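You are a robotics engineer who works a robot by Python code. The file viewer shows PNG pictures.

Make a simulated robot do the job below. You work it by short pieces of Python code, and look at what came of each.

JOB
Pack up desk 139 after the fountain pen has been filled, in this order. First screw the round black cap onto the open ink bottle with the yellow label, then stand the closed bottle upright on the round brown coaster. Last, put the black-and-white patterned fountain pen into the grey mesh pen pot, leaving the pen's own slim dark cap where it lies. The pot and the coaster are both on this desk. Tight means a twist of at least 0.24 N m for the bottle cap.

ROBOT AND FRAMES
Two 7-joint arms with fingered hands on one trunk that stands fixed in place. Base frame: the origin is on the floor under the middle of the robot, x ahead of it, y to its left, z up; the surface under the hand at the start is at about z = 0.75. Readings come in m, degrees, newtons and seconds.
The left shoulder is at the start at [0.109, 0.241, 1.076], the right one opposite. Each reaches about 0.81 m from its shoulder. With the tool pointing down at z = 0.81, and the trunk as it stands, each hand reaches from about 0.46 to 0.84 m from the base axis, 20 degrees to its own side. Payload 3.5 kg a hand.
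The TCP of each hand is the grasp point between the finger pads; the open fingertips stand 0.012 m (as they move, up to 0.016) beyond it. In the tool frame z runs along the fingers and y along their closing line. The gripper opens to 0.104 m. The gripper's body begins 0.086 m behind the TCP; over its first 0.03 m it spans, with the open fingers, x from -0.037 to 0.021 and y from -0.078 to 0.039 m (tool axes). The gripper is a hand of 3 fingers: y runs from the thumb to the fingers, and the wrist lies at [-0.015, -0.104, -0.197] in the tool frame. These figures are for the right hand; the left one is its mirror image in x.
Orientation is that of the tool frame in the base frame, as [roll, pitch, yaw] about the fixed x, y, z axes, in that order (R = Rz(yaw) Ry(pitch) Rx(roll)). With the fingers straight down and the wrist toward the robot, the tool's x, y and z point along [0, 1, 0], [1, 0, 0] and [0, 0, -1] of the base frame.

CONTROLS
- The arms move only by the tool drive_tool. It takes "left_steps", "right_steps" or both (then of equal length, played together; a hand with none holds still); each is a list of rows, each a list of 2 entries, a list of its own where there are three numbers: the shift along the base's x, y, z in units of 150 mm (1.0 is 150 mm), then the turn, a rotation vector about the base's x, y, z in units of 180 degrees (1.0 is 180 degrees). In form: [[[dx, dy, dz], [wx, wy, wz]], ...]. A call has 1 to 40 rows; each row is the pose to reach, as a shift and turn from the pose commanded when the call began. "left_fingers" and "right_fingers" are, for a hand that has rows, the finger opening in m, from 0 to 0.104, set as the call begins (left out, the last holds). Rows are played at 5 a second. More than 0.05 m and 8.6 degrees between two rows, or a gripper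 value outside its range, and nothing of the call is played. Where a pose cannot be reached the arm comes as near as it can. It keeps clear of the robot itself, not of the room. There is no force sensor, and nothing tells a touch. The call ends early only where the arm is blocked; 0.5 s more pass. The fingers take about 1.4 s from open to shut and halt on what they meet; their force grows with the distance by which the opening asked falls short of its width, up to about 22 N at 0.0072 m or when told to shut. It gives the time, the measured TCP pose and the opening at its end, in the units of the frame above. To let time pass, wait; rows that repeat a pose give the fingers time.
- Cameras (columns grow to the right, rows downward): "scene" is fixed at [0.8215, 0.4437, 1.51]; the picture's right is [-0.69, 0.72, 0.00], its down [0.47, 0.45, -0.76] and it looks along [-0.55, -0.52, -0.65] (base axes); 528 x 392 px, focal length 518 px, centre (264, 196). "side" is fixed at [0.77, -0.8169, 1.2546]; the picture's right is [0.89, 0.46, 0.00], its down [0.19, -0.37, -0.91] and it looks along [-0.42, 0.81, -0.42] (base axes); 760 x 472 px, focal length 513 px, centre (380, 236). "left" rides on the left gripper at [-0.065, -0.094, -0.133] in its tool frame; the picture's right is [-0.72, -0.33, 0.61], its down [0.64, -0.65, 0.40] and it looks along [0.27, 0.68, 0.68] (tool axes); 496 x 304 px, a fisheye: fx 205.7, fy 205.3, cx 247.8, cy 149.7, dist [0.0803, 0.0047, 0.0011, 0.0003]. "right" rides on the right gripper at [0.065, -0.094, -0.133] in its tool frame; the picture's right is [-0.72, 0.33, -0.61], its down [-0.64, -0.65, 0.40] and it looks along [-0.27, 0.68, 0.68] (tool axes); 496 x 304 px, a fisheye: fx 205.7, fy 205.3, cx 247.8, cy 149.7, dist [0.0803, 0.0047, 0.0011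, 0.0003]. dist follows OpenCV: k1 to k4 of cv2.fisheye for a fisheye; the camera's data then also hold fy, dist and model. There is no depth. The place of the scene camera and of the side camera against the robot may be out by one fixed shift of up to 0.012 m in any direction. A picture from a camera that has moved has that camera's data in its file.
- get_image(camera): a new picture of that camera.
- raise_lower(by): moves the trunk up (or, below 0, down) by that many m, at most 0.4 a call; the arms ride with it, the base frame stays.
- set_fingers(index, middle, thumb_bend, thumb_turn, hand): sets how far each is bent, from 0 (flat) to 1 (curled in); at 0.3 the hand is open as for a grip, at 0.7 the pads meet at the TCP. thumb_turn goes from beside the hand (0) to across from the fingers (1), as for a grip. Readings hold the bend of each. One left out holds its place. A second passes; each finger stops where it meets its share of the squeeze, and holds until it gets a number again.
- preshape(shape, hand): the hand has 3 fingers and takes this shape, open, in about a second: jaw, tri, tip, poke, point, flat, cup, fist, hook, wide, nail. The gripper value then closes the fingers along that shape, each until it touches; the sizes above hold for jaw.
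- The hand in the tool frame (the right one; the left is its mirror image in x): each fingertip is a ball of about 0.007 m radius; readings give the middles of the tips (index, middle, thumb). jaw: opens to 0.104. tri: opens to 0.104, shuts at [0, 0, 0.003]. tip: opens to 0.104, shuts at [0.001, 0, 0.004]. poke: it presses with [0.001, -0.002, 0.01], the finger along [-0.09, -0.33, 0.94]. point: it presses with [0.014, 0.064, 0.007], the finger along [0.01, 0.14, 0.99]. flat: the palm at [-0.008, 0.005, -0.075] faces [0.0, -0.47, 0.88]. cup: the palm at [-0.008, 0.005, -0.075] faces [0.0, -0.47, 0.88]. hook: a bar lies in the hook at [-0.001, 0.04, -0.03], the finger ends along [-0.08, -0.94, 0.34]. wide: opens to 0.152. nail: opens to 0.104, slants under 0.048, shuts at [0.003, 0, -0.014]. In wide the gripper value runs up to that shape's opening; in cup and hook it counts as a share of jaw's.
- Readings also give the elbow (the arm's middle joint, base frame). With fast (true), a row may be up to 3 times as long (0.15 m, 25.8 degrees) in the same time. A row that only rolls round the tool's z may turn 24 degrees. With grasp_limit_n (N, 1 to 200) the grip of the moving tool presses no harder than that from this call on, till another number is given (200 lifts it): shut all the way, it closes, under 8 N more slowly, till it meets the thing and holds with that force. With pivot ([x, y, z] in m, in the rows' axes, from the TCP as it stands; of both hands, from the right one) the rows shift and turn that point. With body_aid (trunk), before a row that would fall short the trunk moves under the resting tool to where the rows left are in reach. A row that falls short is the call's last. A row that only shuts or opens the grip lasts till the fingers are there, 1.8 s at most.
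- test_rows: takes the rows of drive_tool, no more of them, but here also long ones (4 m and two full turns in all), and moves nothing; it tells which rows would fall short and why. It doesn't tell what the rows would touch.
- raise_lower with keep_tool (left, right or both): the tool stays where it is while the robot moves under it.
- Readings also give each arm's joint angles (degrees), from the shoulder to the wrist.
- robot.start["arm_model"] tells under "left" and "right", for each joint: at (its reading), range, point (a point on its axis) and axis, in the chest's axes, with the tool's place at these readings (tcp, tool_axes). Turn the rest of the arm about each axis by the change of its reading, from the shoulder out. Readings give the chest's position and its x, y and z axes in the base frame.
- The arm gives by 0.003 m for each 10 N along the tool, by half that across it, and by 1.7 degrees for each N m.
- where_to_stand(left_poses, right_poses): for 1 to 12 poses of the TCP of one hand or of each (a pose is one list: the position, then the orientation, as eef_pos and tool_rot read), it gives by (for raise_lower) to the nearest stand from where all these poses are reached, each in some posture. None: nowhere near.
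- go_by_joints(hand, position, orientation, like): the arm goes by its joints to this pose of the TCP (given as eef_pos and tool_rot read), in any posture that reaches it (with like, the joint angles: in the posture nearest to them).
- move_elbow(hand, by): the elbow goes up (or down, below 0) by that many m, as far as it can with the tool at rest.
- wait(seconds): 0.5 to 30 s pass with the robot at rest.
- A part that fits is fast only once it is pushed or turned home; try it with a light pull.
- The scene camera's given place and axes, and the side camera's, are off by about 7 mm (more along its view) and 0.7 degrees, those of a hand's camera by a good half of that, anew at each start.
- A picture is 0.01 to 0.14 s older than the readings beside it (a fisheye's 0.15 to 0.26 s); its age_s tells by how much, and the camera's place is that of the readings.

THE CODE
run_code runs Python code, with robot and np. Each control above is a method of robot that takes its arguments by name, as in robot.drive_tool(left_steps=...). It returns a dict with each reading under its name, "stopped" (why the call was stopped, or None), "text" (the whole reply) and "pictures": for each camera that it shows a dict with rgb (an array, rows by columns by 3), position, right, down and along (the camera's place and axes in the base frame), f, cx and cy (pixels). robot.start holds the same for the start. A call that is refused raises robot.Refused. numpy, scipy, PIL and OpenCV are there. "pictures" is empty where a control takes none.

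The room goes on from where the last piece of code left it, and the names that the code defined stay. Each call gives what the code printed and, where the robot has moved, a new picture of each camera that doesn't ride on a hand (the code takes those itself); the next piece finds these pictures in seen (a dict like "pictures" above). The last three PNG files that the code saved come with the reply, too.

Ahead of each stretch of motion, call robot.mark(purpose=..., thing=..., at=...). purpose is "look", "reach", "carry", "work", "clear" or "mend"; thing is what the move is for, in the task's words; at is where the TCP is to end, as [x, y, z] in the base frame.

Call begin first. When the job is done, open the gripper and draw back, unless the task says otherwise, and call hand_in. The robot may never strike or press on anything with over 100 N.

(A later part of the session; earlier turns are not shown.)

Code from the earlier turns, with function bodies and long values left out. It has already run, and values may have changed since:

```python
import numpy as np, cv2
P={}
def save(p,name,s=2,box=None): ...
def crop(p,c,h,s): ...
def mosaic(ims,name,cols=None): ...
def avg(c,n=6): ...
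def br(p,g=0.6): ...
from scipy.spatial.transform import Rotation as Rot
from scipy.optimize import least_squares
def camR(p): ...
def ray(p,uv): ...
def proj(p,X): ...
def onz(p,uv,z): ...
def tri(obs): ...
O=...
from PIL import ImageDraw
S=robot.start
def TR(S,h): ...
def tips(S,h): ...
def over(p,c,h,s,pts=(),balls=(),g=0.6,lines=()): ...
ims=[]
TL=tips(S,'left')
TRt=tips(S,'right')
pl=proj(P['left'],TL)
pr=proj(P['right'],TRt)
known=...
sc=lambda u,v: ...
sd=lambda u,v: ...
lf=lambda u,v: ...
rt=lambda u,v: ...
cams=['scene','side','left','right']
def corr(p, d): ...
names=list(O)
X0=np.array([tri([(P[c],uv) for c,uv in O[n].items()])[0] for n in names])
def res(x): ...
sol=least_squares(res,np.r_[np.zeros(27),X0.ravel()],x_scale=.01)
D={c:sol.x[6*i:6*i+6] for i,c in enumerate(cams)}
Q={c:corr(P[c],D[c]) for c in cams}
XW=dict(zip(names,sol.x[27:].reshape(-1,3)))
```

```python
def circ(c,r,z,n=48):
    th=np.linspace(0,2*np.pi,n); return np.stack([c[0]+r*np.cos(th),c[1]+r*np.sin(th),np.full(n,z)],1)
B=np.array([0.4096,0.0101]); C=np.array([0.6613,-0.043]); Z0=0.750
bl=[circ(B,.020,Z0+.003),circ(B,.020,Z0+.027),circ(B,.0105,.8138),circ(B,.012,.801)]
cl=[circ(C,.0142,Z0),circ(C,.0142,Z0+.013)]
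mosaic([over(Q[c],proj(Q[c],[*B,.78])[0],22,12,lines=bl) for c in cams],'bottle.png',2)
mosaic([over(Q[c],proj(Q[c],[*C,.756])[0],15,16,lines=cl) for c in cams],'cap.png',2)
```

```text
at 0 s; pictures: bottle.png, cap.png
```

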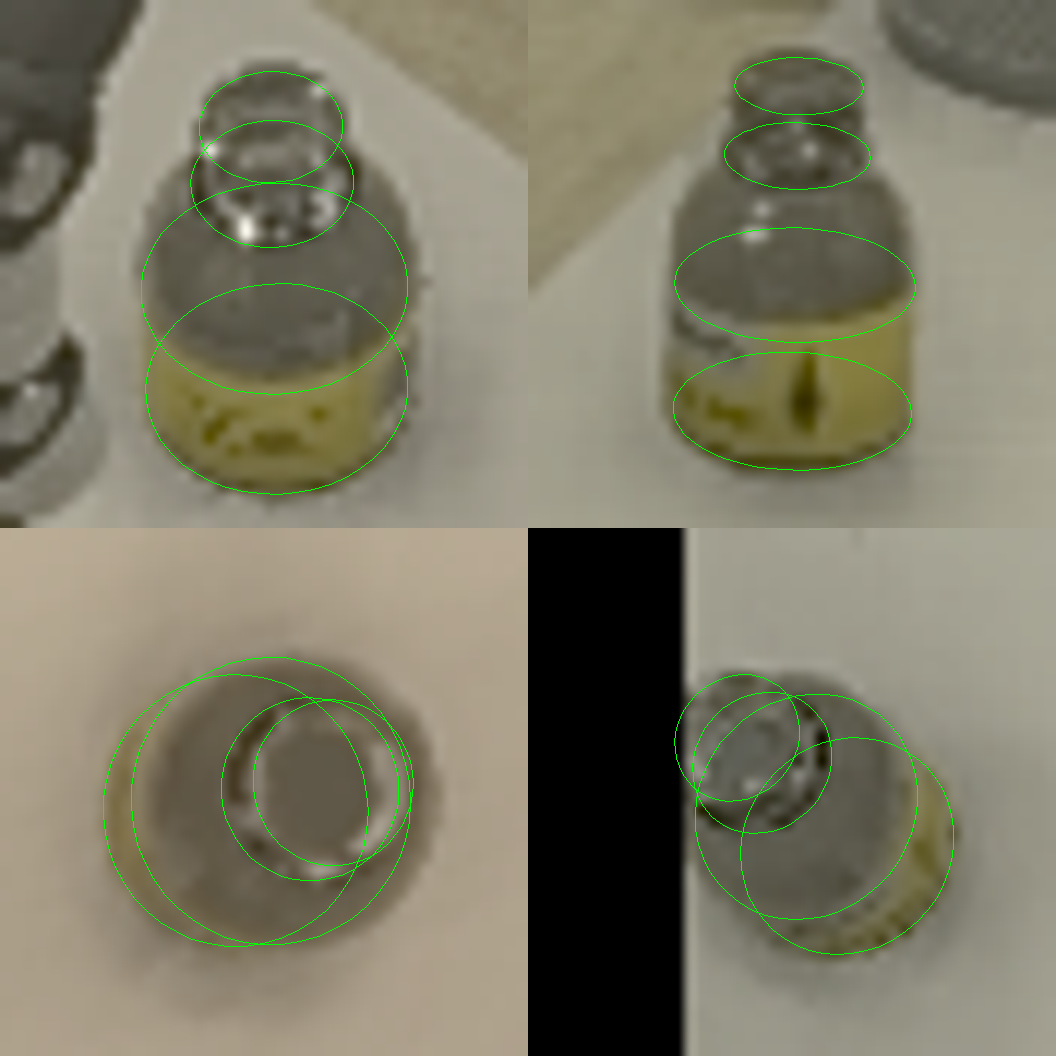

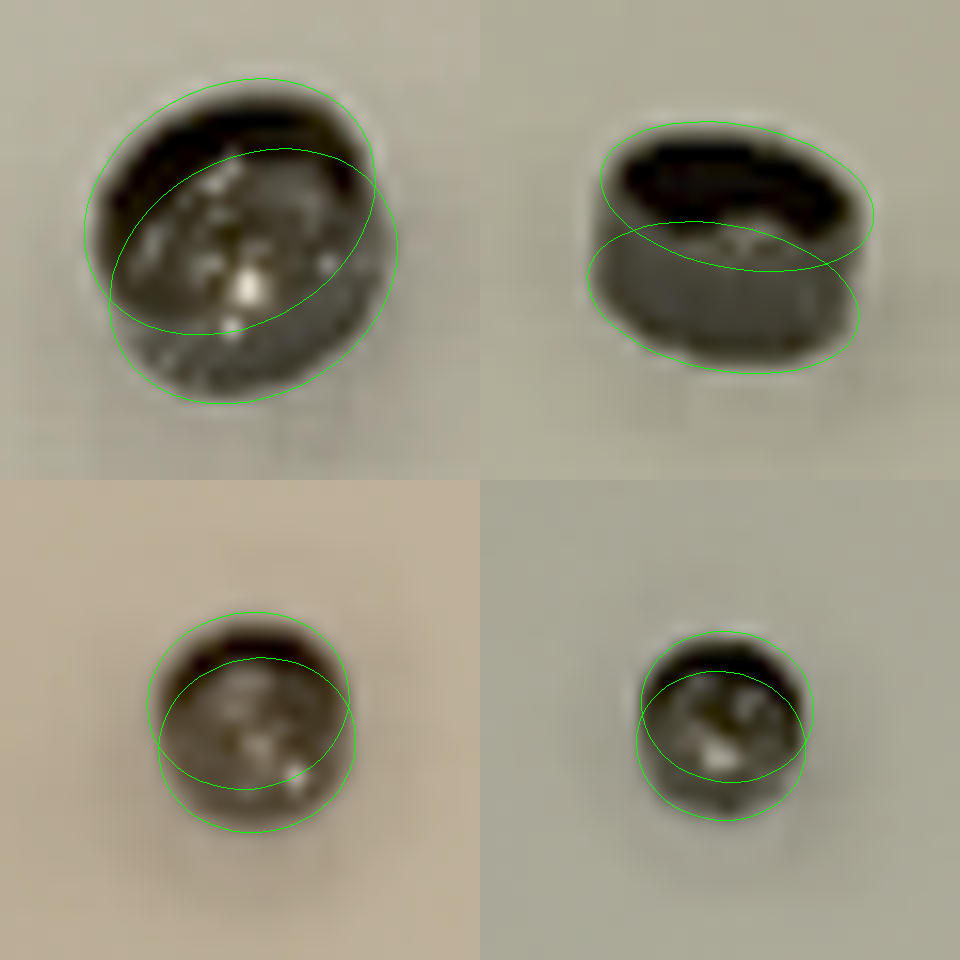

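```python
AM=robot.start['arm_model']
def chest(S): 
    R=np.array(S['chest axes']).T; U,_,Vt=np.linalg.svd(R); return np.array(S['chest position']),U@Vt
def fk(h,q,ch,full=False):
    m=AM[h]; R=np.eye(3); t=np.zeros(3); pts=[];axs=[]
    for i in range(7):
        a=np.array(m['axis'][i]); a=a/np.linalg.norm(a); p=np.array(m['point'][i])
        pts.append(ch[0]+ch[1]@(R@p+t)); axs.append(ch[1]@R@a)
        Ri=Rot.from_rotvec(a*np.radians(q[i]-m['at'][i])).as_matrix()
        t=R@(p-Ri@p)+t; R=R@Ri
    T=np.array(m['tool_axes']).T
    pos=ch[0]+ch[1]@(R@np.array(m['tcp'])+t); Rt=ch[1]@R@T
    return (pos,Rt,np.array(pts),np.array(axs)) if full else (pos,Rt)
CH=chest(S)
for h in ['left','right']:
    p,R,pts,_=fk(h,S[h+'_joint angles'],CH,True); print(p,S[h+'_eef_pos'],Rot.from_matrix(R).as_euler('xyz',degrees=True),pts[3],S[h+'_elbow'])
def ik(h,pos,R,q0,ch,it=60):
    lo,hi=np.array(AM[h]['range']).T; q=np.clip(np.array(q0,float),lo,hi); mid=(lo+hi)/2; half=(hi-lo)/2
    for k in range(it):
        p,Rt,pts,axs=fk(h,q,ch,True)
        e=np.r_[pos-p,.3*Rot.from_matrix(R@Rt.T).as_rotvec()]
        J=np.vstack([np.cross(axs,p-pts).T,.3*axs.T])
        Jp=J.T@np.linalg.inv(J@J.T+1e-4*np.eye(6))
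        u=(q-mid)/half; g=-u**5*.25*(k<it-8)
        dq=Jp@e+(np.eye(7)-Jp@J)@g
        dq*=min(1,.3/max(np.abs(dq).max(),1e-9))
        q=np.clip(q+np.degrees(dq),lo,hi)
    p,Rt,pts,_=fk(h,q,ch,True)
    err=np.linalg.norm(np.r_[pos-p,.3*Rot.from_matrix(R@Rt.T).as_rotvec()])
    return q,err,np.minimum(q-lo,hi-q).min(),pts[3]
def Rz(a): return Rot.from_euler('z',a,degrees=True).as_matrix()
def Ry(a): return Rot.from_euler('y',a,degrees=True).as_matrix()
def Rx(a): return Rot.from_euler('x',a,degrees=True).as_matrix()
RD=np.array([[0,1,0],[1,0,0],[0,0,-1.]]).T
def eul(R): return list(Rot.from_matrix(R).as_euler('xyz',degrees=True))
for pos in [(0.41,0.01,0.815),(0.5,0.0,0.815)]:
    print(pos); q=S['left_joint angles']
    for a in range(40,-200,-20):
        q,e,m,el=ik('left',np.array(pos),Rz(a)@RD,q,CH); print(a,q.round(0),round(e,4),round(m),el.round(2))
```

```text
[0.5416 0.1676 1.0745] [0.5424, 0.1673, 1.0754] [-179.9824   -0.053    89.9241] [0.3742 0.3861 1.0905] [0.3709, 0.3888, 1.0902]
[ 0.5117 -0.2873  1.1497] [0.5114, -0.2873, 1.1506] [-179.9564    0.0467   89.9592] [ 0.312  -0.4577  1.1347] [0.3107, -0.4563, 1.1364]
(0.41, 0.01, 0.815)
40 [ 117.   -4. -112.  115.   78.  -98.  158.] 0.0 14 [0.4  0.19 1.13]
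20 [ 113.    3. -110.  123.   64.  -98.  142.] 0.0 17 [0.41 0.23 1.11]
0 [ 107.   12. -106.  130.   50.  -95.  121.] 0.0 14 [0.41 0.27 1.08]
-20 [  98.   22. -100.  133.   41.  -88.   95.] 0.0 11 [0.4  0.33 1.04]
-40 [ 89.  30. -90. 133.  42. -77.  66.] 0.0 11 [0.38 0.37 1.  ]
-60 [ 84.  34. -83. 129.  53. -66.  36.] 0.0 15 [0.36 0.39 0.99]
-80 [ 81.  35. -78. 123.  70. -62.   5.] 0.0 21 [0.35 0.39 0.98]
-100 [ 81.  32. -75. 114.  87. -65. -24.] 0.0 30 [0.36 0.37 0.97]
-120 [ 83.  27. -75. 105.  99. -73. -48.] 0.0 39 [0.37 0.35 0.98]
-140 [ 87.  21. -79.  96. 108. -82. -69.] 0.0 33 [0.39 0.32 0.99]
-160 [ 92.  14. -85.  87. 115. -90. -88.] 0.0 25 [0.4  0.29 1.01]
-180 [  97.    8.  -91.   81.  118.  -97. -105.] 0.0 18 [0.41 0.25 1.03]
(0.5, 0.0, 0.815)
40 [ 111.   -1. -109.   97.   70.  -98.  139.] 0.0 17 [0.41 0.21 1.1 ]
20 [ 107.    7. -105.  106.   57.  -95.  122.] 0.0 20 [0.41 0.25 1.08]
0 [101.  15. -99. 113.  47. -89. 101.] 0.0 26 [0.41 0.29 1.05]
-20 [ 93.  23. -91. 115.  43. -79.  76.] 0.0 29 [0.39 0.33 1.02]
-40 [ 87.  27. -83. 114.  48. -69.  49.] 0.0 30 [0.38 0.35 1.  ]
-60 [ 84.  29. -78. 109.  62. -62.  19.] 0.0 35 [0.37 0.36 0.98]
-80 [ 82.  27. -73. 100.  79. -63. -12.] 0.0 44 [0.37 0.35 0.98]
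-100 [ 83.  23. -71.  90.  93. -70. -40.] 0.0 45 [0.38 0.33 0.98]
-120 [ 86.  17. -73.  78. 103. -80. -64.] 0.0 35 [0.39 0.3  0.99]
-140 [ 90.  10. -78.  66. 110. -90. -85.] 0.0 25 [0.4  0.26 1.01]
-160 [  94.    2.  -84.   53.  114. -100. -106.] 0.0 15 [0.41 0.22 1.03]
-180 [  97.   -7.  -91.   43.  114. -109. -127.] 0.0 6 [0.4  0.18 1.04]
at 0 s; pictures: none, as the robot has not moved
```

```python
for pos in [(0.41,0.01,0.815),(0.5,0.0,0.815)]:
  for angs in [(0,),(-30,),(-60,),(-90,),(-120,),(-150,),(-180,),(0,-60,-120),(-30,-90,-150)]:
    r=robot.where_to_stand(left_poses=[list(pos)+eul(Rz(a)@RD) for a in angs])
    print(pos,angs,r['text'][:300].replace('\n',' | '))
```

```text
(0.41, 0.01, 0.815) (0,) by: 0.0
(0.41, 0.01, 0.815) (-30,) by: 0.0
(0.41, 0.01, 0.815) (-60,) by: 0.0
(0.41, 0.01, 0.815) (-90,) by: 0.0
(0.41, 0.01, 0.815) (-120,) by: 0.0
(0.41, 0.01, 0.815) (-150,) by: 0.0
(0.41, 0.01, 0.815) (-180,) by: -0.1
(0.41, 0.01, 0.815) (0, -60, -120) by: 0.0
(0.41, 0.01, 0.815) (-30, -90, -150) by: 0.0
(0.5, 0.0, 0.815) (0,) by: 0.0
(0.5, 0.0, 0.815) (-30,) by: 0.0
(0.5, 0.0, 0.815) (-60,) by: 0.0
(0.5, 0.0, 0.815) (-90,) by: 0.0
(0.5, 0.0, 0.815) (-120,) by: -0.1
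(0.5, 0.0, 0.815) (-150,) by: -0.1
(0.5, 0.0, 0.815) (-180,) by: -0.1
(0.5, 0.0, 0.815) (0, -60, -120) by: -0.1
(0.5, 0.0, 0.815) (-30, -90, -150) by: -0.1
at 0 s; pictures: scene, side
```

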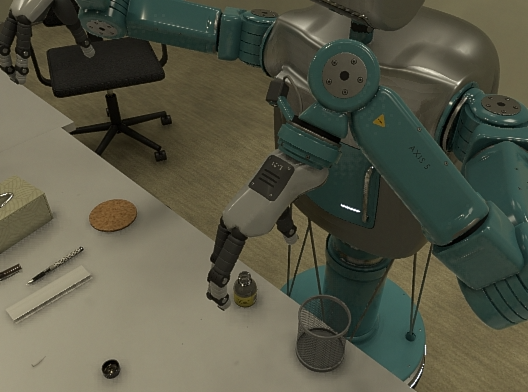

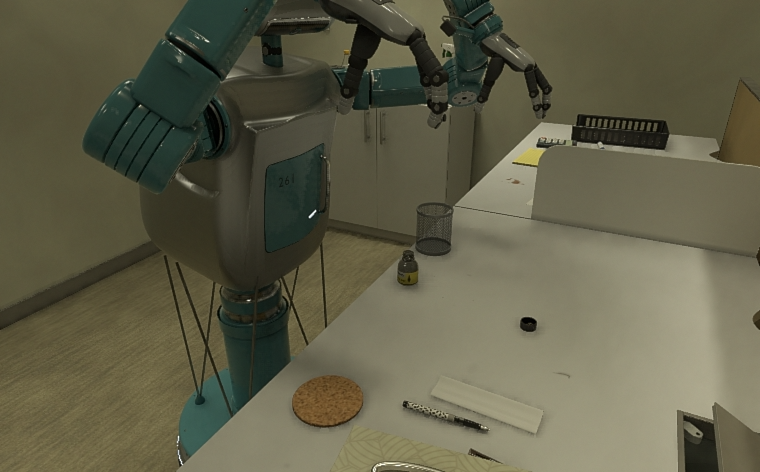

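```python
from scipy.spatial.transform import Slerp
def follow(h,q,poses,ch,verbose=True,n=8):
    p0,R0=fk(h,q,ch); worst=999;we=0
    for name,p,R in poses:
        sl=Slerp([0,1],Rot.from_matrix([R0,R])); mm=999;ee=0
        for s in np.linspace(0,1,n+1)[1:]:
            q,e,m,el=ik(h,p0+(np.array(p)-p0)*s,sl(s).as_matrix(),q,ch,it=20); mm=min(mm,m); ee=max(ee,e)
        if verbose: print(h,name,q.round(0),'err',round(ee,4),'margin',round(mm),round(m),'elbow',el.round(2))
        p0,R0=np.array(p),R
    return q
for yaw in [0,30,60]:
    print('yaw',yaw)
    q=follow('right',S['right_joint angles'],[('pre',(.661,-.043,.85),Rz(yaw)@RD),('cap',(.661,-.043,.762),Rz(yaw)@RD),('hand',(.55,-.0,.92),Rx(90)@RD),('prebottle',(.41,-.06,.82),Rx(60)@RD),('bottle',(.41,.01,.775),Rx(60)@RD),('coaster',(.448,-.352,.78),Rz(-30)@Rx(60)@RD)],CH)
for tilt in [90,70,50]:
  for roll in [-90,-78,-102]:
    print(tilt,roll)
    q=follow('left',S['left_joint angles'],[('hand',(.55,.0,.92),Rx(-tilt)@Rz(roll)@RD),('screw',(.41,.01,.85),Rz(-30)@RD)],CH)
```

```text
yaw 0
right pre [ 109.   15. -103.   79. -119.   66. -106.] err 0.0 margin 18 38 elbow [ 0.41 -0.29  1.09]
right cap [ 100.   12. -107.   74. -128.   59. -101.] err 0.0 margin 35 35 elbow [ 0.41 -0.28  1.05]
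right hand [  42.   34.  -44.  110. -120.   15. -105.] err 0.0 margin 30 34 elbow [ 0.25 -0.39  0.85]
right prebottle [   6.   35.  -20.  138. -140.   47. -118.] err 0.0 margin 6 6 elbow [ 0.1  -0.41  0.82]
right bottle [   5.   18.  -28.  129. -152.   47. -126.] err 0.0 margin 6 12 elbow [ 0.08 -0.32  0.78]
right coaster [ -39.   62.   21.  120. -111.    4. -122.] err 0.0 margin 10 24 elbow [ 0.02 -0.51  0.97]
yaw 30
right pre [ 107.   21. -100.   78. -106.   50. -145.] err 0.0 margin 19 27 elbow [ 0.4  -0.32  1.08]
right cap [ 100.   18. -106.   73. -112.   40. -141.] err 0.0 margin 28 31 elbow [ 0.4  -0.31  1.05]
right hand [  43.   34.  -44.  110. -121.   15. -104.] err 0.0 margin 34 34 elbow [ 0.25 -0.39  0.86]
right prebottle [   6.   35.  -20.  138. -140.   47. -118.] err 0.0 margin 6 6 elbow [ 0.1  -0.41  0.82]
right bottle [   5.   18.  -28.  129. -152.   47. -126.] err 0.0 margin 6 12 elbow [ 0.08 -0.32  0.78]
right coaster [ -39.   62.   21.  120. -111.    4. -122.] err 0.0 margin 10 24 elbow [ 0.02 -0.51  0.97]
yaw 60
right pre [  96.   18.  -79.   62.  -89.   58. -172.] err 0.15 margin 0 0 elbow [ 0.4  -0.31  1.04]
right cap [  88.   15.  -81.   55.  -90.   51. -172.] err 0.1848 margin 0 0 elbow [ 0.4  -0.29  1.  ]
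right hand [  41.   32.  -42.  110. -118.   17. -108.] err 0.1506 margin 0 34 elbow [ 0.25 -0.39  0.85]
right prebottle [   6.   35.  -20.  138. -140.   47. -118.] err 0.0 margin 6 6 elbow [ 0.1  -0.41  0.82]
right bottle [   5.   18.  -28.  129. -152.   47. -126.] err 0.0 margin 6 12 elbow [ 0.08 -0.32  0.78]
right coaster [ -39.   62.   21.  120. -111.    4. -122.] err 0.0 margin 10 24 elbow [ 0.02 -0.51  0.97]
90 -90
left hand [ 66.  24. -73.  62.  17.  72.  53.] err 0.0 margin 15 43 elbow [0.34 0.34 0.91]
left screw [ 92.  26. -86. 135.  45. -88.  76.] err 0.0 margin 6 9 elbow [0.39 0.35 1.02]
90 -78
left hand [ 64.  27. -73.  70.  22.  63.  59.] err 0.0 margin 16 50 elbow [0.33 0.35 0.9 ]
left screw [ 92.  26. -86. 135.  45. -89.  76.] err 0.0 margin 6 9 elbow [0.39 0.35 1.02]
90 -102
left hand [ 69.  20. -73.  54.  13.  81.  47.] err 0.0 margin 14 34 elbow [0.35 0.32 0.91]
left screw [ 92.  26. -86. 135.  45. -88.  77.] err 0.0 margin 5 9 elbow [0.39 0.35 1.02]
70 -90
left hand [ 47.   8. -15.  76. 118. -74. -78.] err 0.0 margin 19 31 elbow [0.3  0.27 0.84]
left screw [ 83.  25. -77. 135.  42. -95.  70.] err 0.0 margin 7 9 elbow [0.38 0.34 0.98]
70 -78
left hand [ 43.  10. -16.  83. 116. -64. -66.] err 0.0 margin 19 33 elbow [0.28 0.28 0.83]
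left screw [ 84.  25. -79. 135.  43. -94.  71.] err 0.0 margin 7 9 elbow [0.38 0.34 0.98]
70 -102
left hand [ 52.   7. -15.  69. 120. -82. -90.] err 0.0 margin 18 30 elbow [0.31 0.27 0.85]
left screw [ 82.  25. -76. 135.  42. -96.  69.] err 0.0 margin 7 9 elbow [0.38 0.34 0.97]
50 -90
left hand [ 58.  20. -31.  84. 113. -65. -64.] err 0.0 margin 23 43 elbow [0.32 0.33 0.88]
left screw [ 88.  26. -82. 135.  44. -91.  74.] err 0.0 margin 8 9 elbow [0.38 0.35 1.  ]
50 -78
left hand [ 56.  25. -36.  91. 112. -53. -50.] err 0.0 margin 23 48 elbow [0.31 0.35 0.88]
left screw [ 90.  26. -84. 135.  45. -90.  75.] err 0.0 margin 9 9 elbow [0.38 0.35 1.01]
50 -102
left hand [ 61.  17. -30.  77. 115. -74. -76.] err 0.0 margin 23 40 elbow [0.34 0.31 0.89]
left screw [ 87.  26. -81. 135.  44. -92.  73.] err 0.0 margin 8 9 elbow [0.38 0.34 1.  ]
at 0 s; pictures: none, as the robot has not moved
```

```python
CMD={h:[np.array(S[h+'_eef_pos']),RD.copy()] for h in ['left','right']}
def rows(h,poses):
    p0,R0=CMD[h]
    return [[list((np.array(p)-p0)/.15),list(Rot.from_matrix(R@R0.T).as_rotvec()/np.pi)] for p,R in poses]
def test(L=None,R=None,**kw):
    a={}
    if L: a['left_steps']=rows('left',L)
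    if R: a['right_steps']=rows('right',R)
    r=robot.test_rows(**a,**kw); print(r['text']); return r
l0=tuple(CMD['left'])
Rs=[((.661,-.043,.85),RD),((.661,-.043,.762),RD),((.64,-.043,.82),RD),((.55,0,.92),Rx(90)@RD),((.55,0,.92),Rx(90)@RD),((.55,-.05,.92),Rx(90)@RD),((.41,-.06,.82),Rx(60)@RD),((.41,.01,.775),Rx(60)@RD),((.41,.01,.775),Rx(60)@RD),((.41,.01,.775),Rx(60)@RD),((.41,.01,.775),Rx(60)@RD)]
Lh=Rx(-90)@Rz(-90)@RD
Ls=[l0,l0,l0,((.55,.08,.92),Lh),((.55,.01,.92),Lh),((.55,.01,.92),Lh),((.5,.05,.92),Rx(-40)@Rz(-70)@RD),((.41,.01,.87),Rz(-30)@RD),((.41,.01,.815),Rz(-30)@RD),((.41,.01,.815),Rz(-100)@RD),((.41,.01,.815),Rz(-165)@RD)]
r=test(Ls,Rs); print(r.keys())
```

```text
every row is in reach
left fingertips at the last pose, as now bent (base frame): [[0.352, 0.002, 0.811], [0.355, -0.015, 0.81], [0.466, 0.026, 0.812]]
right fingertips at the last pose, as now bent (base frame): [[0.469, 0.016, 0.778], [0.47, 0.008, 0.763], [0.352, 0.012, 0.773]]
dict_keys(['stopped', 'text', 'every row is in reach', 'left fingertips at the last pose, as now bent (base frame)', 'right fingertips at the last pose, as now bent (base frame)', 'pictures'])
at 0 s; pictures: scene, side
```

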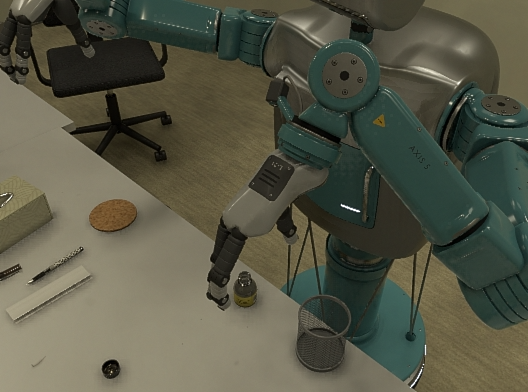

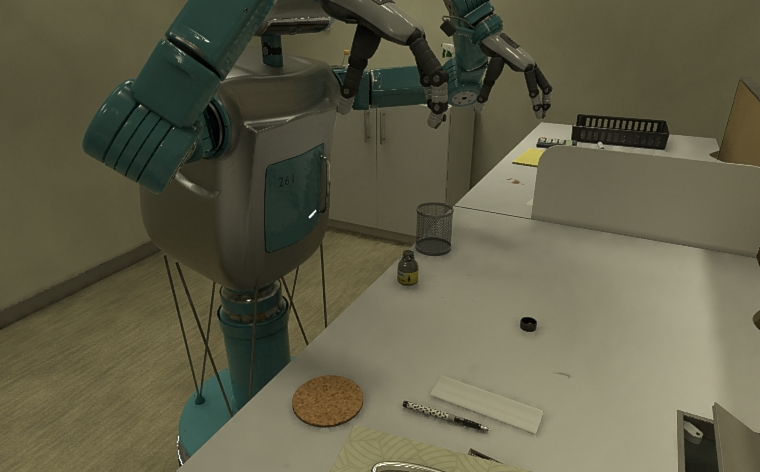

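```python
def hposes(t,a,rel=102): return Rx(90+t)@Rz(a)@RD, Rx(-90+t)@Rz(-rel-a)@RD
for H in [(0.55,-0.0,0.95)]:
  for t,a in [(20,-45),(30,-45),(20,-70),(10,-70),(30,-20),(40,-45)]:
    RR,RL=hposes(t,a); print('t,a',t,a)
    q=follow('right',S['right_joint angles'],[('pre',(.661,-.043,.85),RD),('cap',(.661,-.043,.762),RD)],CH,False)
    q=follow('right',q,[('hand',H,RR)],CH); print('   wrist',fk('right',q,CH,True)[2][5])
    q=follow('left',S['left_joint angles'],[('hand',H,RL)],CH); print('   wrist',fk('left',q,CH,True)[2][5])
```

```text
t,a 20 -45
right hand [ 68.  45. -69. 109. -87.  11. -71.] err 0.0 margin 35 35 elbow [ 0.3  -0.43  0.94]
   wrist [ 0.4655 -0.2069  0.9419]
left hand [ 88.  44. -95.  98.  47.  29.  59.] err 0.0 margin 20 46 elbow [0.34 0.43 1.  ]
   wrist [0.5058 0.2181 0.9275]
t,a 30 -45
right hand [  50.   37.  -52.  106.  -66.   16. -100.] err 0.0 margin 38 38 elbow [ 0.27 -0.4   0.88]
   wrist [ 0.4655 -0.2024  0.9061]
left hand [ 54.  32. -40. 101. 111. -32. -26.] err 0.0 margin 22 43 elbow [0.3  0.39 0.89]
   wrist [0.5059 0.2188 0.9658]
t,a 20 -70
right hand [ 70.  42. -64. 103. -66.  32. -69.] err 0.0 margin 40 41 elbow [ 0.31 -0.42  0.95]
   wrist [ 0.5001 -0.2171  0.9699]
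left hand [ 70.  45. -70. 110.  56.  -1.  62.] err 0.0 margin 22 34 elbow [0.31 0.44 0.95]
   wrist [0.4694 0.2087 0.9535]
t,a 10 -70
right hand [ 78.  43. -69. 105. -77.  37. -55.] err 0.0 margin 39 39 elbow [ 0.33 -0.43  0.98]
   wrist [ 0.5001 -0.2103  1.0073]
left hand [ 63.  43. -67. 106.  48.   9.  70.] err 0.0 margin 20 38 elbow [0.3  0.43 0.93]
   wrist [0.4694 0.2061 0.9172]
t,a 30 -20
right hand [  32.   20.  -31.  105.  -76.   18. -128.] err 0.0 margin 39 39 elbow [ 0.22 -0.33  0.81]
   wrist [ 0.4467 -0.1815  0.8701]
left hand [ 52.  18. -25.  88. 115. -60. -58.] err 0.0 margin 22 41 elbow [0.31 0.32 0.86]
   wrist [0.5505 0.2236 0.9574]
t,a 40 -45
right hand [  37.   25.  -36.  101.  -61.   25. -113.] err 0.0 margin 43 43 elbow [ 0.24 -0.35  0.83]
   wrist [ 0.4655 -0.1917  0.8717]
left hand [ 67.  39. -53. 104. 104. -30. -13.] err 0.0 margin 23 40 elbow [0.32 0.41 0.94]
   wrist [0.5058 0.2127 1.0035]
at 0 s; pictures: none, as the robot has not moved
```

```python
from scipy.interpolate import PchipInterpolator
LOG=[]
def path(h,wps,n=None,vmax=.04,wmax=7.5):
    # smooth path from the commanded pose through waypoints, eased at both ends
    ps=[CMD[h][0]]+[np.array(w[0],float) for w in wps]; Rs=[CMD[h][1]]+[w[1] for w in wps]
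    d=[max(np.linalg.norm(ps[i+1]-ps[i])/vmax,np.degrees(Rot.from_matrix(Rs[i+1]@Rs[i].T).magnitude())/wmax,wps[i][2] if len(wps[i])>2 else 0,1e-3) for i in range(len(wps))]
    s=np.r_[0,np.cumsum(d)]
    fp=PchipInterpolator(s,np.array(ps)) if len(ps)>2 else (lambda u: ps[0]+(ps[1]-ps[0])*u/s[-1])
    sl=Slerp(s,Rot.from_matrix(Rs))
    N=n or int(np.ceil(s[-1]))+2
    while True:
        v=np.minimum(np.minimum(np.arange(1,N+1),np.arange(N,0,-1))/3,1); u=np.minimum(np.cumsum(v)/v.sum()*s[-1],s[-1])
        out=[(np.array(fp(x)),sl(x).as_matrix()) for x in u]
        pr=[(ps[0],Rs[0])]+out
        ok=all(np.linalg.norm(b[0]-a[0])<.049 and np.degrees(Rot.from_matrix(b[1]@a[1].T).magnitude())<8.5 for a,b in zip(pr,pr[1:]))
        if ok or n: return out
        N+=1
def show(r,hs=('left','right')):
    print('t',r['clock'],'stopped',r['stopped'],'chest',r['chest position'])
    for h in hs:
        p,R=TR(r,h)
        print(h,'pos',p,'err',((p-CMD[h][0])*1000).round(1),'roterr',np.degrees(Rot.from_matrix(R@CMD[h][1].T).as_rotvec()).round(2),'w',r[h+'_width'],'\n   tips',r[h+'_fingertips'],'q',r[h+'_joint angles'],'elbow',r[h+'_elbow'])
def drive(L=None,R=None,lf=None,rf=None,quiet=False,**kw):
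    global S
    a=dict(kw)
    if L: a['left_steps']=rows('left',L)
    if R: a['right_steps']=rows('right',R)
    if lf is not None: a['left_fingers']=lf
    if rf is not None: a['right_fingers']=rf
    r=robot.drive_tool(**a); S=r; LOG.append(r)
    if L: CMD['left']=[np.array(L[-1][0]),L[-1][1]]
    if R: CMD['right']=[np.array(R[-1][0]),R[-1][1]]
    if r['stopped']: print(r['text'])
    if not quiet: show(r,[h for h,x in [('left',L),('right',R)] if x])
    return r
def both(Lw,Rw,**kw):
    n=max(len(path('left',Lw,**kw)),len(path('right',Rw,**kw)))
    return path('left',Lw,n=n,**kw),path('right',Rw,n=n,**kw)
def snap(c,n=4): return corr(avg(c,n),D[c])
pre=np.array([C[0],C[1]+.001,.812])
Rp=path('right',[((.64,-.08,.92),RD),(pre,RD)])
print(len(Rp)); test(R=Rp)
robot.mark(purpose='reach',thing='round black cap',at=[C[0],C[1]+.001,.765])
r=drive(R=Rp,rf=.05)
print(r['text'])
A1=snap('right'); S1=S
save(br(A1),'right.png',3)
mosaic([over(A1,proj(A1,[*C,.756])[0],30,12,lines=cl),over(A1,proj(A1,tips(S,'right').mean(0))[0],45,8,balls=[(t,.007) for t in tips(S,'right')])],'cap.png')
```

```text
14
every row is in reach
right fingertips at the last pose, as now bent (base frame): [[0.72, -0.036, 0.808], [0.721, -0.053, 0.807], [0.603, -0.042, 0.809]]
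t 3.2 stopped None chest [0.09, -0.0004, 1.0835]
right pos [ 0.6633 -0.0412  0.8116] err [ 2.   0.8 -0.4] roterr [ 0.   0.1 -0.1] w 0.0504 
   tips [[0.0062, 0.0322, 0.0043], [-0.0118, 0.0317, 0.0043], [-0.0001, -0.033, 0.003]] q [93.9, 14.4, -87.6, 76.3, -133.7, 71.5, -111.5] elbow [0.4034, -0.2864, 1.0285]
clock: 3.2
left_eef_pos: [0.5425, 0.1673, 1.0754]
left_tool_rot: [179.9, 0.0, 90.0]
left_width: 0.1035
left_shape: jaw
left_bend: [0.3, 0.3, 0.3, 0.97]
left_fingertips: [[-0.0059, 0.0571, 0.0032], [0.0109, 0.0589, 0.0043], [-0.0007, -0.06, 0.0018]]
left_joint angles: [102.7, 32.8, -47.9, 108.4, 63.0, -115.1, 57.4]
left_elbow: [0.3716, 0.3884, 1.0923]
right_eef_pos: [0.6633, -0.0412, 0.8116]
right_tool_rot: [-179.9, 0.0, 89.9]
right_width: 0.0504
right_shape: jaw
right_bend: [0.51, 0.51, 0.51, 1.0]
right_fingertips: [[0.0062, 0.0322, 0.0043], [-0.0118, 0.0317, 0.0043], [-0.0001, -0.033, 0.003]]
right_joint angles: [93.9, 14.4, -87.6, 76.3, -133.7, 71.5, -111.5]
right_elbow: [0.4034, -0.2864, 1.0285]
right joints allow a turn about the tool's z of: [60.0, -40.0]
trunk travel left (down, up): [-0.175, 0.579]
chest position: [0.09, -0.0004, 1.0835]
chest axes: [[0.9692, 0.0, -0.2461], [0.0, 1.0, 0.0], [0.2461, 0.0, 0.9692]]
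at 3 s; pictures: scene, side, right.png, cap.png
```

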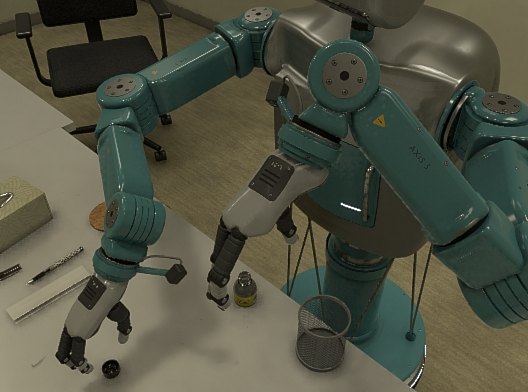

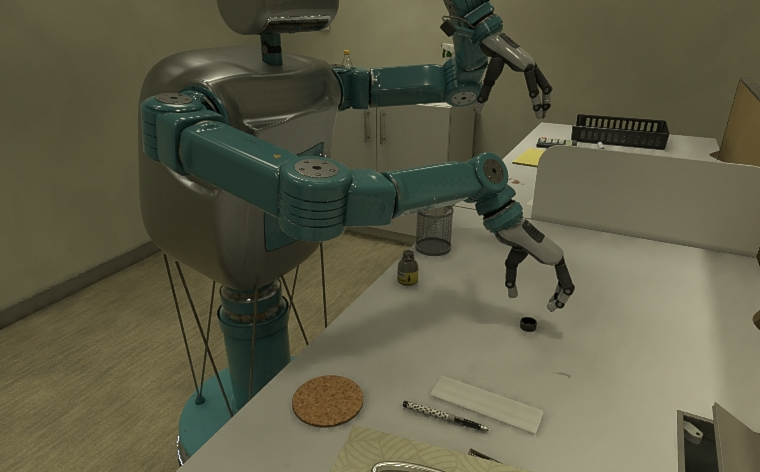

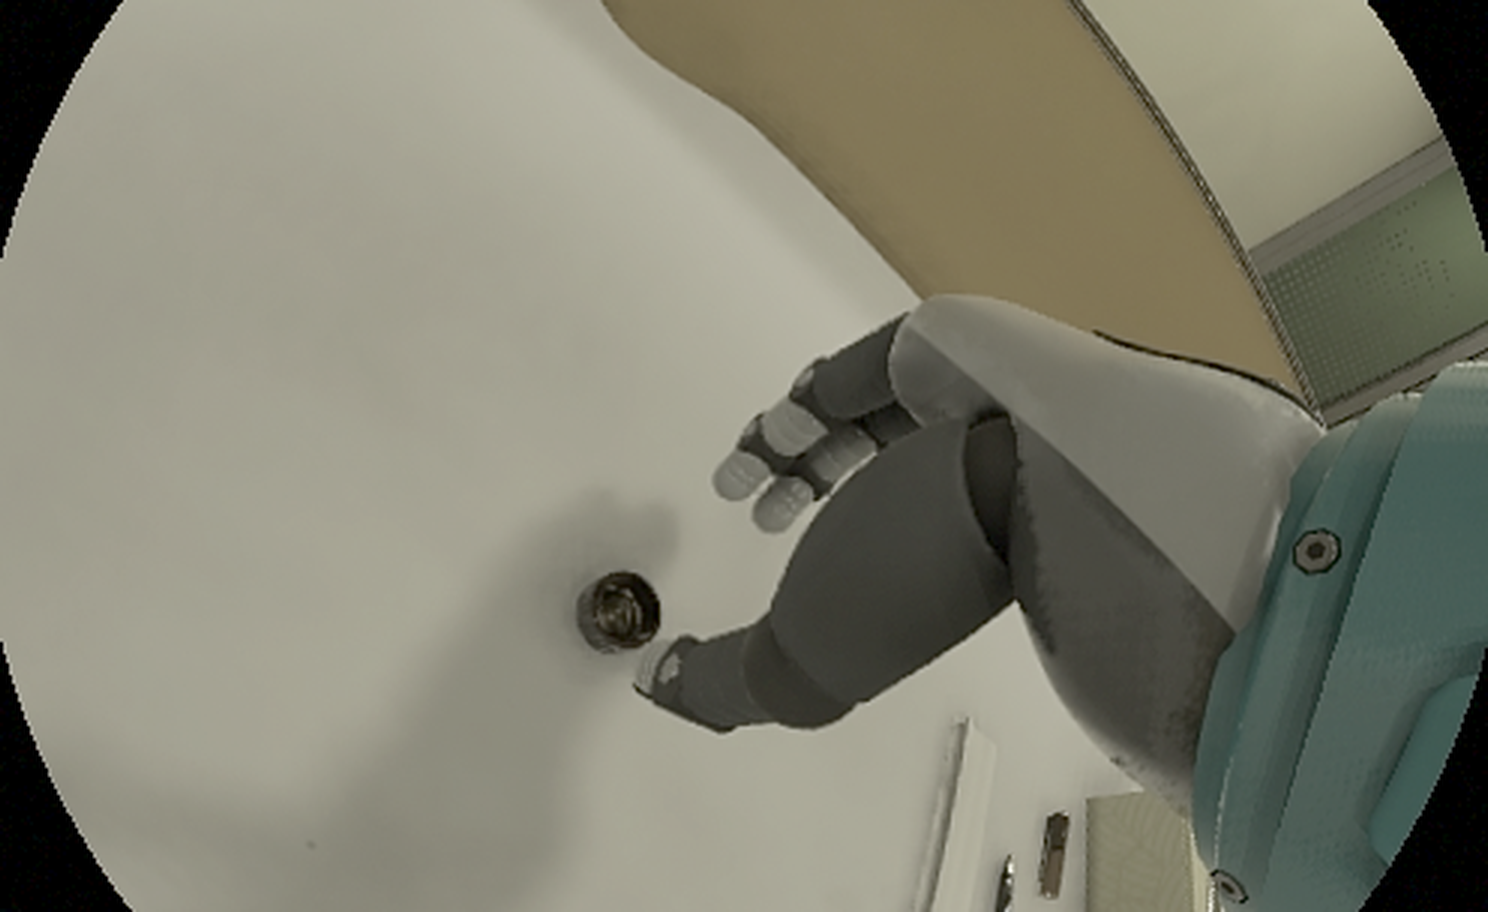

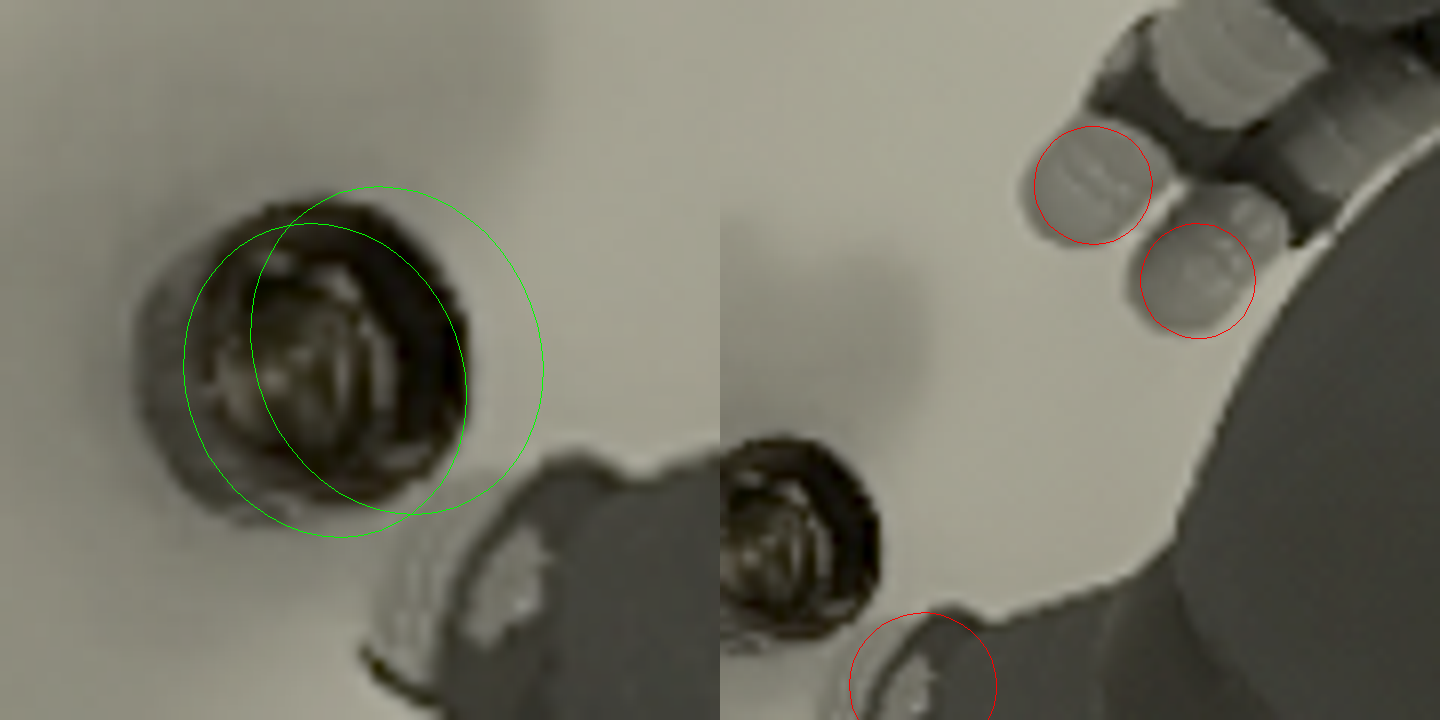

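```python
P1={c:avg(c,4) for c in cams}
T=tips(S,'right')
Q1={c:corr(P1[c],D[c]) for c in cams}
ims=[over(Q1[c],proj(Q1[c],[.661,-.042,.79])[0],45,9,balls=[(t,.007) for t in T],lines=cl) for c in ['scene','side','left']]
print([ (c,proj(Q1[c],[.661,-.042,.79])[0].astype(int), proj(Q1[c],T)) for c in ['scene','side','left']])
ims.append(over(Q1['right'],(340,265),45,9,pts=[XW['t3'],XW['t4'],XW['nib']]))
mosaic(ims,'cap.png',2)
print(P1['right']['position'],TR(S,'right')[0]+TR(S,'right')[1]@np.array([.065,-.094,-.133]))
print(TR(S,'right')[1].T@(P1['right']['position']-TR(S,'right')[0]), TR(robot.start,'right')[1].T@(P['right']['position']-TR(robot.start,'right')[0]))
```

```text
[('scene', array([107, 357]), array([[ 88.6093, 369.0831],
       [ 82.3912, 361.4269],
       [122.4397, 339.0633]])), ('side', array([530, 307]), array([[553.9121, 301.7923],
       [551.5886, 306.9423],
       [514.0603, 293.6798]])), ('left', array([383, 118]), array([[369.496 , 107.8622],
       [375.5392, 102.6596],
       [393.3891, 123.2766]]))]
[0.5679 0.0239 0.9429] [0.5696 0.024  0.9448]
[ 0.0649 -0.0957 -0.1311] [ 0.0654 -0.094  -0.1311]
at 3 s; pictures: cap.png
```

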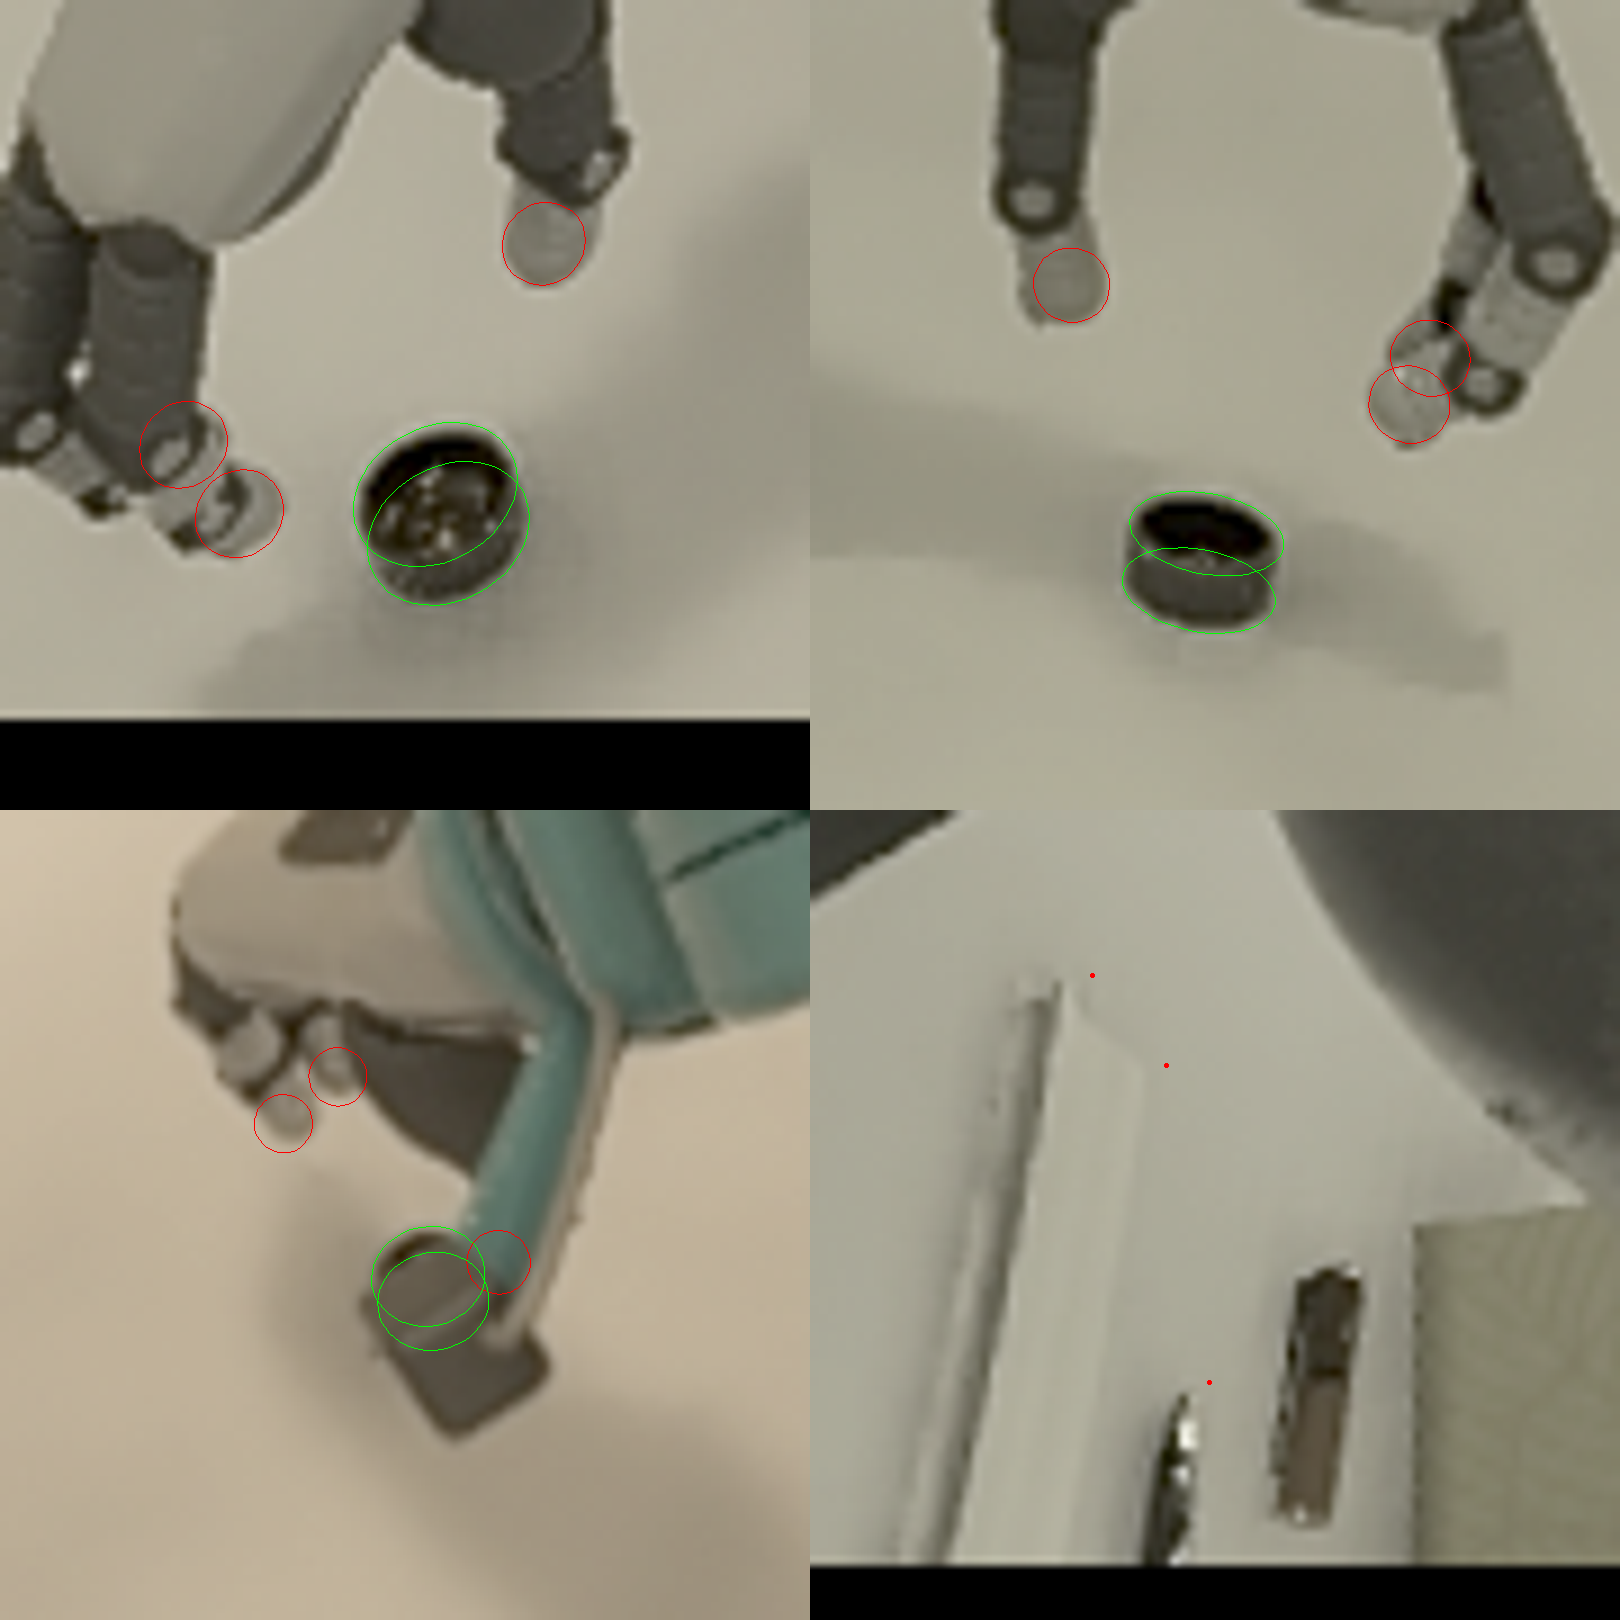

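```python
# general adjustment: views = (camera, picture, state); hand poses carry small nuisance errors per state
STATES={0:(robot.start,P),1:(S1,P1)}
OBS=[]   # (state,cam,name,uv,sigma)
TIP=[]   # (state,cam,hand,k,uv,sigma)
for n,o in O.items():
    for c,uv in o.items(): OBS.append((0,c,n,np.array(uv),1.2 if 'pot' in n else .5))
for (c,Xk,uv,s),(h,k) in zip(known,[('left',0),('left',1),('right',0),('right',1),('left',2),('left',1),('right',2),('right',0),('left',2),('left',0),('right',2),('right',1)]):
    TIP.append((0,c,h,k,np.array(uv),s))
uv0=proj(A1,[*C,.756])[0].astype(int); print(uv0)
OBS.append((1,'right','cap',np.array([uv0[0]-30+302/12,uv0[1]-30+364/12]),.4))
g=lambda u,v:np.array([340-45+(u-810)/9,265-45+(v-810)/9])
OBS+=[(1,'right','nib',g(1186,1393),.5),(1,'right','t4',g(1143,1068),.7),(1,'right','t3',g(1063,980),.7)]
OBS+=[(1,'right','spk',np.array([311/3,845/3]),.5),(0,'scene','spk',np.array([547.5/3,1031/3]),.5),(0,'right','spk',np.array([146/3,490/3]),.5),(0,'side','spk',np.array([1041.5/2.2,661/2.2]),.7)]
pt=proj(Q1['right'],T)
TIP+=[(1,'right','right',0,pt[0]+[-1.2,.2],.5),(1,'right','right',1,pt[1]+[-1.3,0],.5)]
pt=proj(Q1['scene'],T); TIP+=[(1,'scene','right',2,pt[2]+[0.2,.4],.5),(1,'scene','right',0,pt[0]+[0,0],.7)]
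pt=proj(Q1['side'],T); TIP+=[(1,'side','right',2,pt[2]+[-.2,0],.5),(1,'side','right',1,pt[1]+[0,.4],.5)]
pt=proj(Q1['left'],T); TIP+=[(1,'left','right',0,pt[0]+[.3,-.9],.6)]
# nominal mounts
def mount(h):
    Ms=[];ts=[]
    for s,(Ss,Ps) in STATES.items():
        if h in Ps:
            t,R=TR(Ss,h); Ms.append(R.T@camR(Ps[h])); ts.append(R.T@(Ps[h]['position']-t))
    print(h,np.array(ts),[np.degrees(Rot.from_matrix(M@Ms[0].T).as_rotvec()).round(2) for M in Ms])
    return np.mean(ts,0),Rot.from_matrix(Ms).mean().as_matrix()
MT={h:mount(h) for h in ['left','right']}
def handcam(p,h,t,R,d):
    q=dict(p); q['position']=t+R@MT[h][0]; q['right'],q['down'],q['along']=(R@MT[h][1]).T
    return corr(q,d)
def BA(verbose=True):
    global D,XW,HP
    names=sorted({o[2] for o in OBS}); st=sorted(STATES)
    X0=np.array([XW[n] if n in XW else tri([(corr(STATES[s][1][c],D[c]),uv) for s,c,m,uv,_ in OBS if m==n])[0] for n in names])
    nh=len(st)*12
    def unpack(x):
        Dd={c:x[6*i:6*i+6] for i,c in enumerate(cams)}; N=x[27:27+nh].reshape(len(st),2,6); X=dict(zip(names,x[27+nh:].reshape(-1,3)))
        HP={};V={}
        for i,s in enumerate(st):
            for j,h in enumerate(['left','right']):
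                t,R=TR(STATES[s][0],h); HP[s,h]=(t+N[i,j,:3],Rot.from_rotvec(N[i,j,3:]).as_matrix()@R)
            for c,p in STATES[s][1].items():
                V[s,c]=handcam(p,c,*HP[s,c],Dd[c]) if c in MT else corr(p,Dd[c])
        return Dd,x[24:27],N,X,HP,V
    def res(x,pr=False):
        Dd,sh,N,X,HP,V=unpack(x); r=[]
        for c in cams:
            if c in MT: r+=list(Dd[c][:3]/np.array([.003,.003,.004]))+list(Dd[c][3:]/np.radians(.45))
            else: r+=list((Dd[c][:3]-camR(P[c]).T@sh)/np.array([.004,.004,.007]))+list(Dd[c][3:]/np.radians(.5))
        r+=list(sh/.006)+list((N[:,:,:3]/.0006).ravel())+list((N[:,:,3:]/np.radians(.08)).ravel())
        for s,c,h,k,uv,sg in TIP:
            t,R=HP[s,h]; e=proj(V[s,c],t+R@np.array(STATES[s][0][h+'_fingertips'][k]))[0]-uv; r+=list(e/sg)
            if pr and np.abs(e).max()>.7: print('tip',s,c,h,k,e.round(1))
        for s,c,n,uv,sg in OBS:
            e=proj(V[s,c],X[n])[0]-uv; r+=list(e/sg)
            if pr and np.abs(e).max()>.7: print(n,s,c,e.round(1))
        return np.array(r)
    sol=least_squares(res,np.r_[np.concatenate([D[c] for c in cams]),np.zeros(3+nh),X0.ravel()],x_scale=.01,loss='soft_l1',f_scale=2)
    D,sh,N,XW,HP,V=unpack(sol.x); res(sol.x,verbose)
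    if verbose: print(sol.cost,D,'\n',N[:,:,:3].round(4)); print(XW)
    return V
V=BA()
```

```text
[211 204]
left [[-0.0659 -0.0959 -0.1339]
 [-0.0659 -0.0959 -0.1339]] [array([0., 0., 0.]), array([-0.01,  0.01, -0.  ])]
right [[ 0.0654 -0.094  -0.1311]
 [ 0.0649 -0.0957 -0.1311]] [array([0., 0., 0.]), array([ 0.11,  0.04, -0.08])]
tip 1 scene right 2 [-0.9 -1.2]
tip 1 scene right 0 [-0.6 -1. ]
cap 0 scene [1.  0.4]
nib 0 scene [ 0.7 -0.2]
nib 0 left [-0.7 -0.6]
t3 0 left [-0.8 -0.4]
band 0 left [1.  0.1]
spk 0 right [ 12.9 -19.2]
163.38961509124812 {'scene': array([-0.0057, -0.0079, -0.0053, -0.002 ,  0.0102, -0.0098]), 'side': array([ 0.0029, -0.0078, -0.0084,  0.0018,  0.0021,  0.007 ]), 'left': array([ 0.0027, -0.0028,  0.003 , -0.0105, -0.0083,  0.0089]), 'right': array([ 0.0025,  0.0011, -0.0013,  0.0053,  0.0031, -0.0047])} 
 [[[-0.0002  0.0001  0.    ]
  [ 0.0002  0.0003 -0.    ]]

 [[-0.      0.0001 -0.    ]
  [-0.     -0.0005 -0.    ]]]
{'band': array([ 0.6208, -0.308 ,  0.7538]), 'cap': array([ 0.6604, -0.0407,  0.7541]), 'coaster': array([ 0.4474, -0.3515,  0.7505]), 'mouth': array([0.4082, 0.0108, 0.8131]), 'nib': array([ 0.6685, -0.3046,  0.7521]), 'penend': array([ 0.5498, -0.3115,  0.7527]), 'potbot': array([0.3958, 0.178 , 0.7543]), 'pottop': array([0.3965, 0.1771, 0.8447]), 'slot': array([ 0.8892, -0.1484,  0.7496]), 'spk': array([0.5483, 0.0018, 0.7479]), 't1': array([ 0.5726, -0.2746,  0.7509]), 't2': array([ 0.5746, -0.2362,  0.7562]), 't3': array([ 0.7246, -0.2419,  0.7558]), 't4': array([ 0.724 , -0.2798,  0.7496])}
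at 3 s; pictures: none, as the robot has not moved
```

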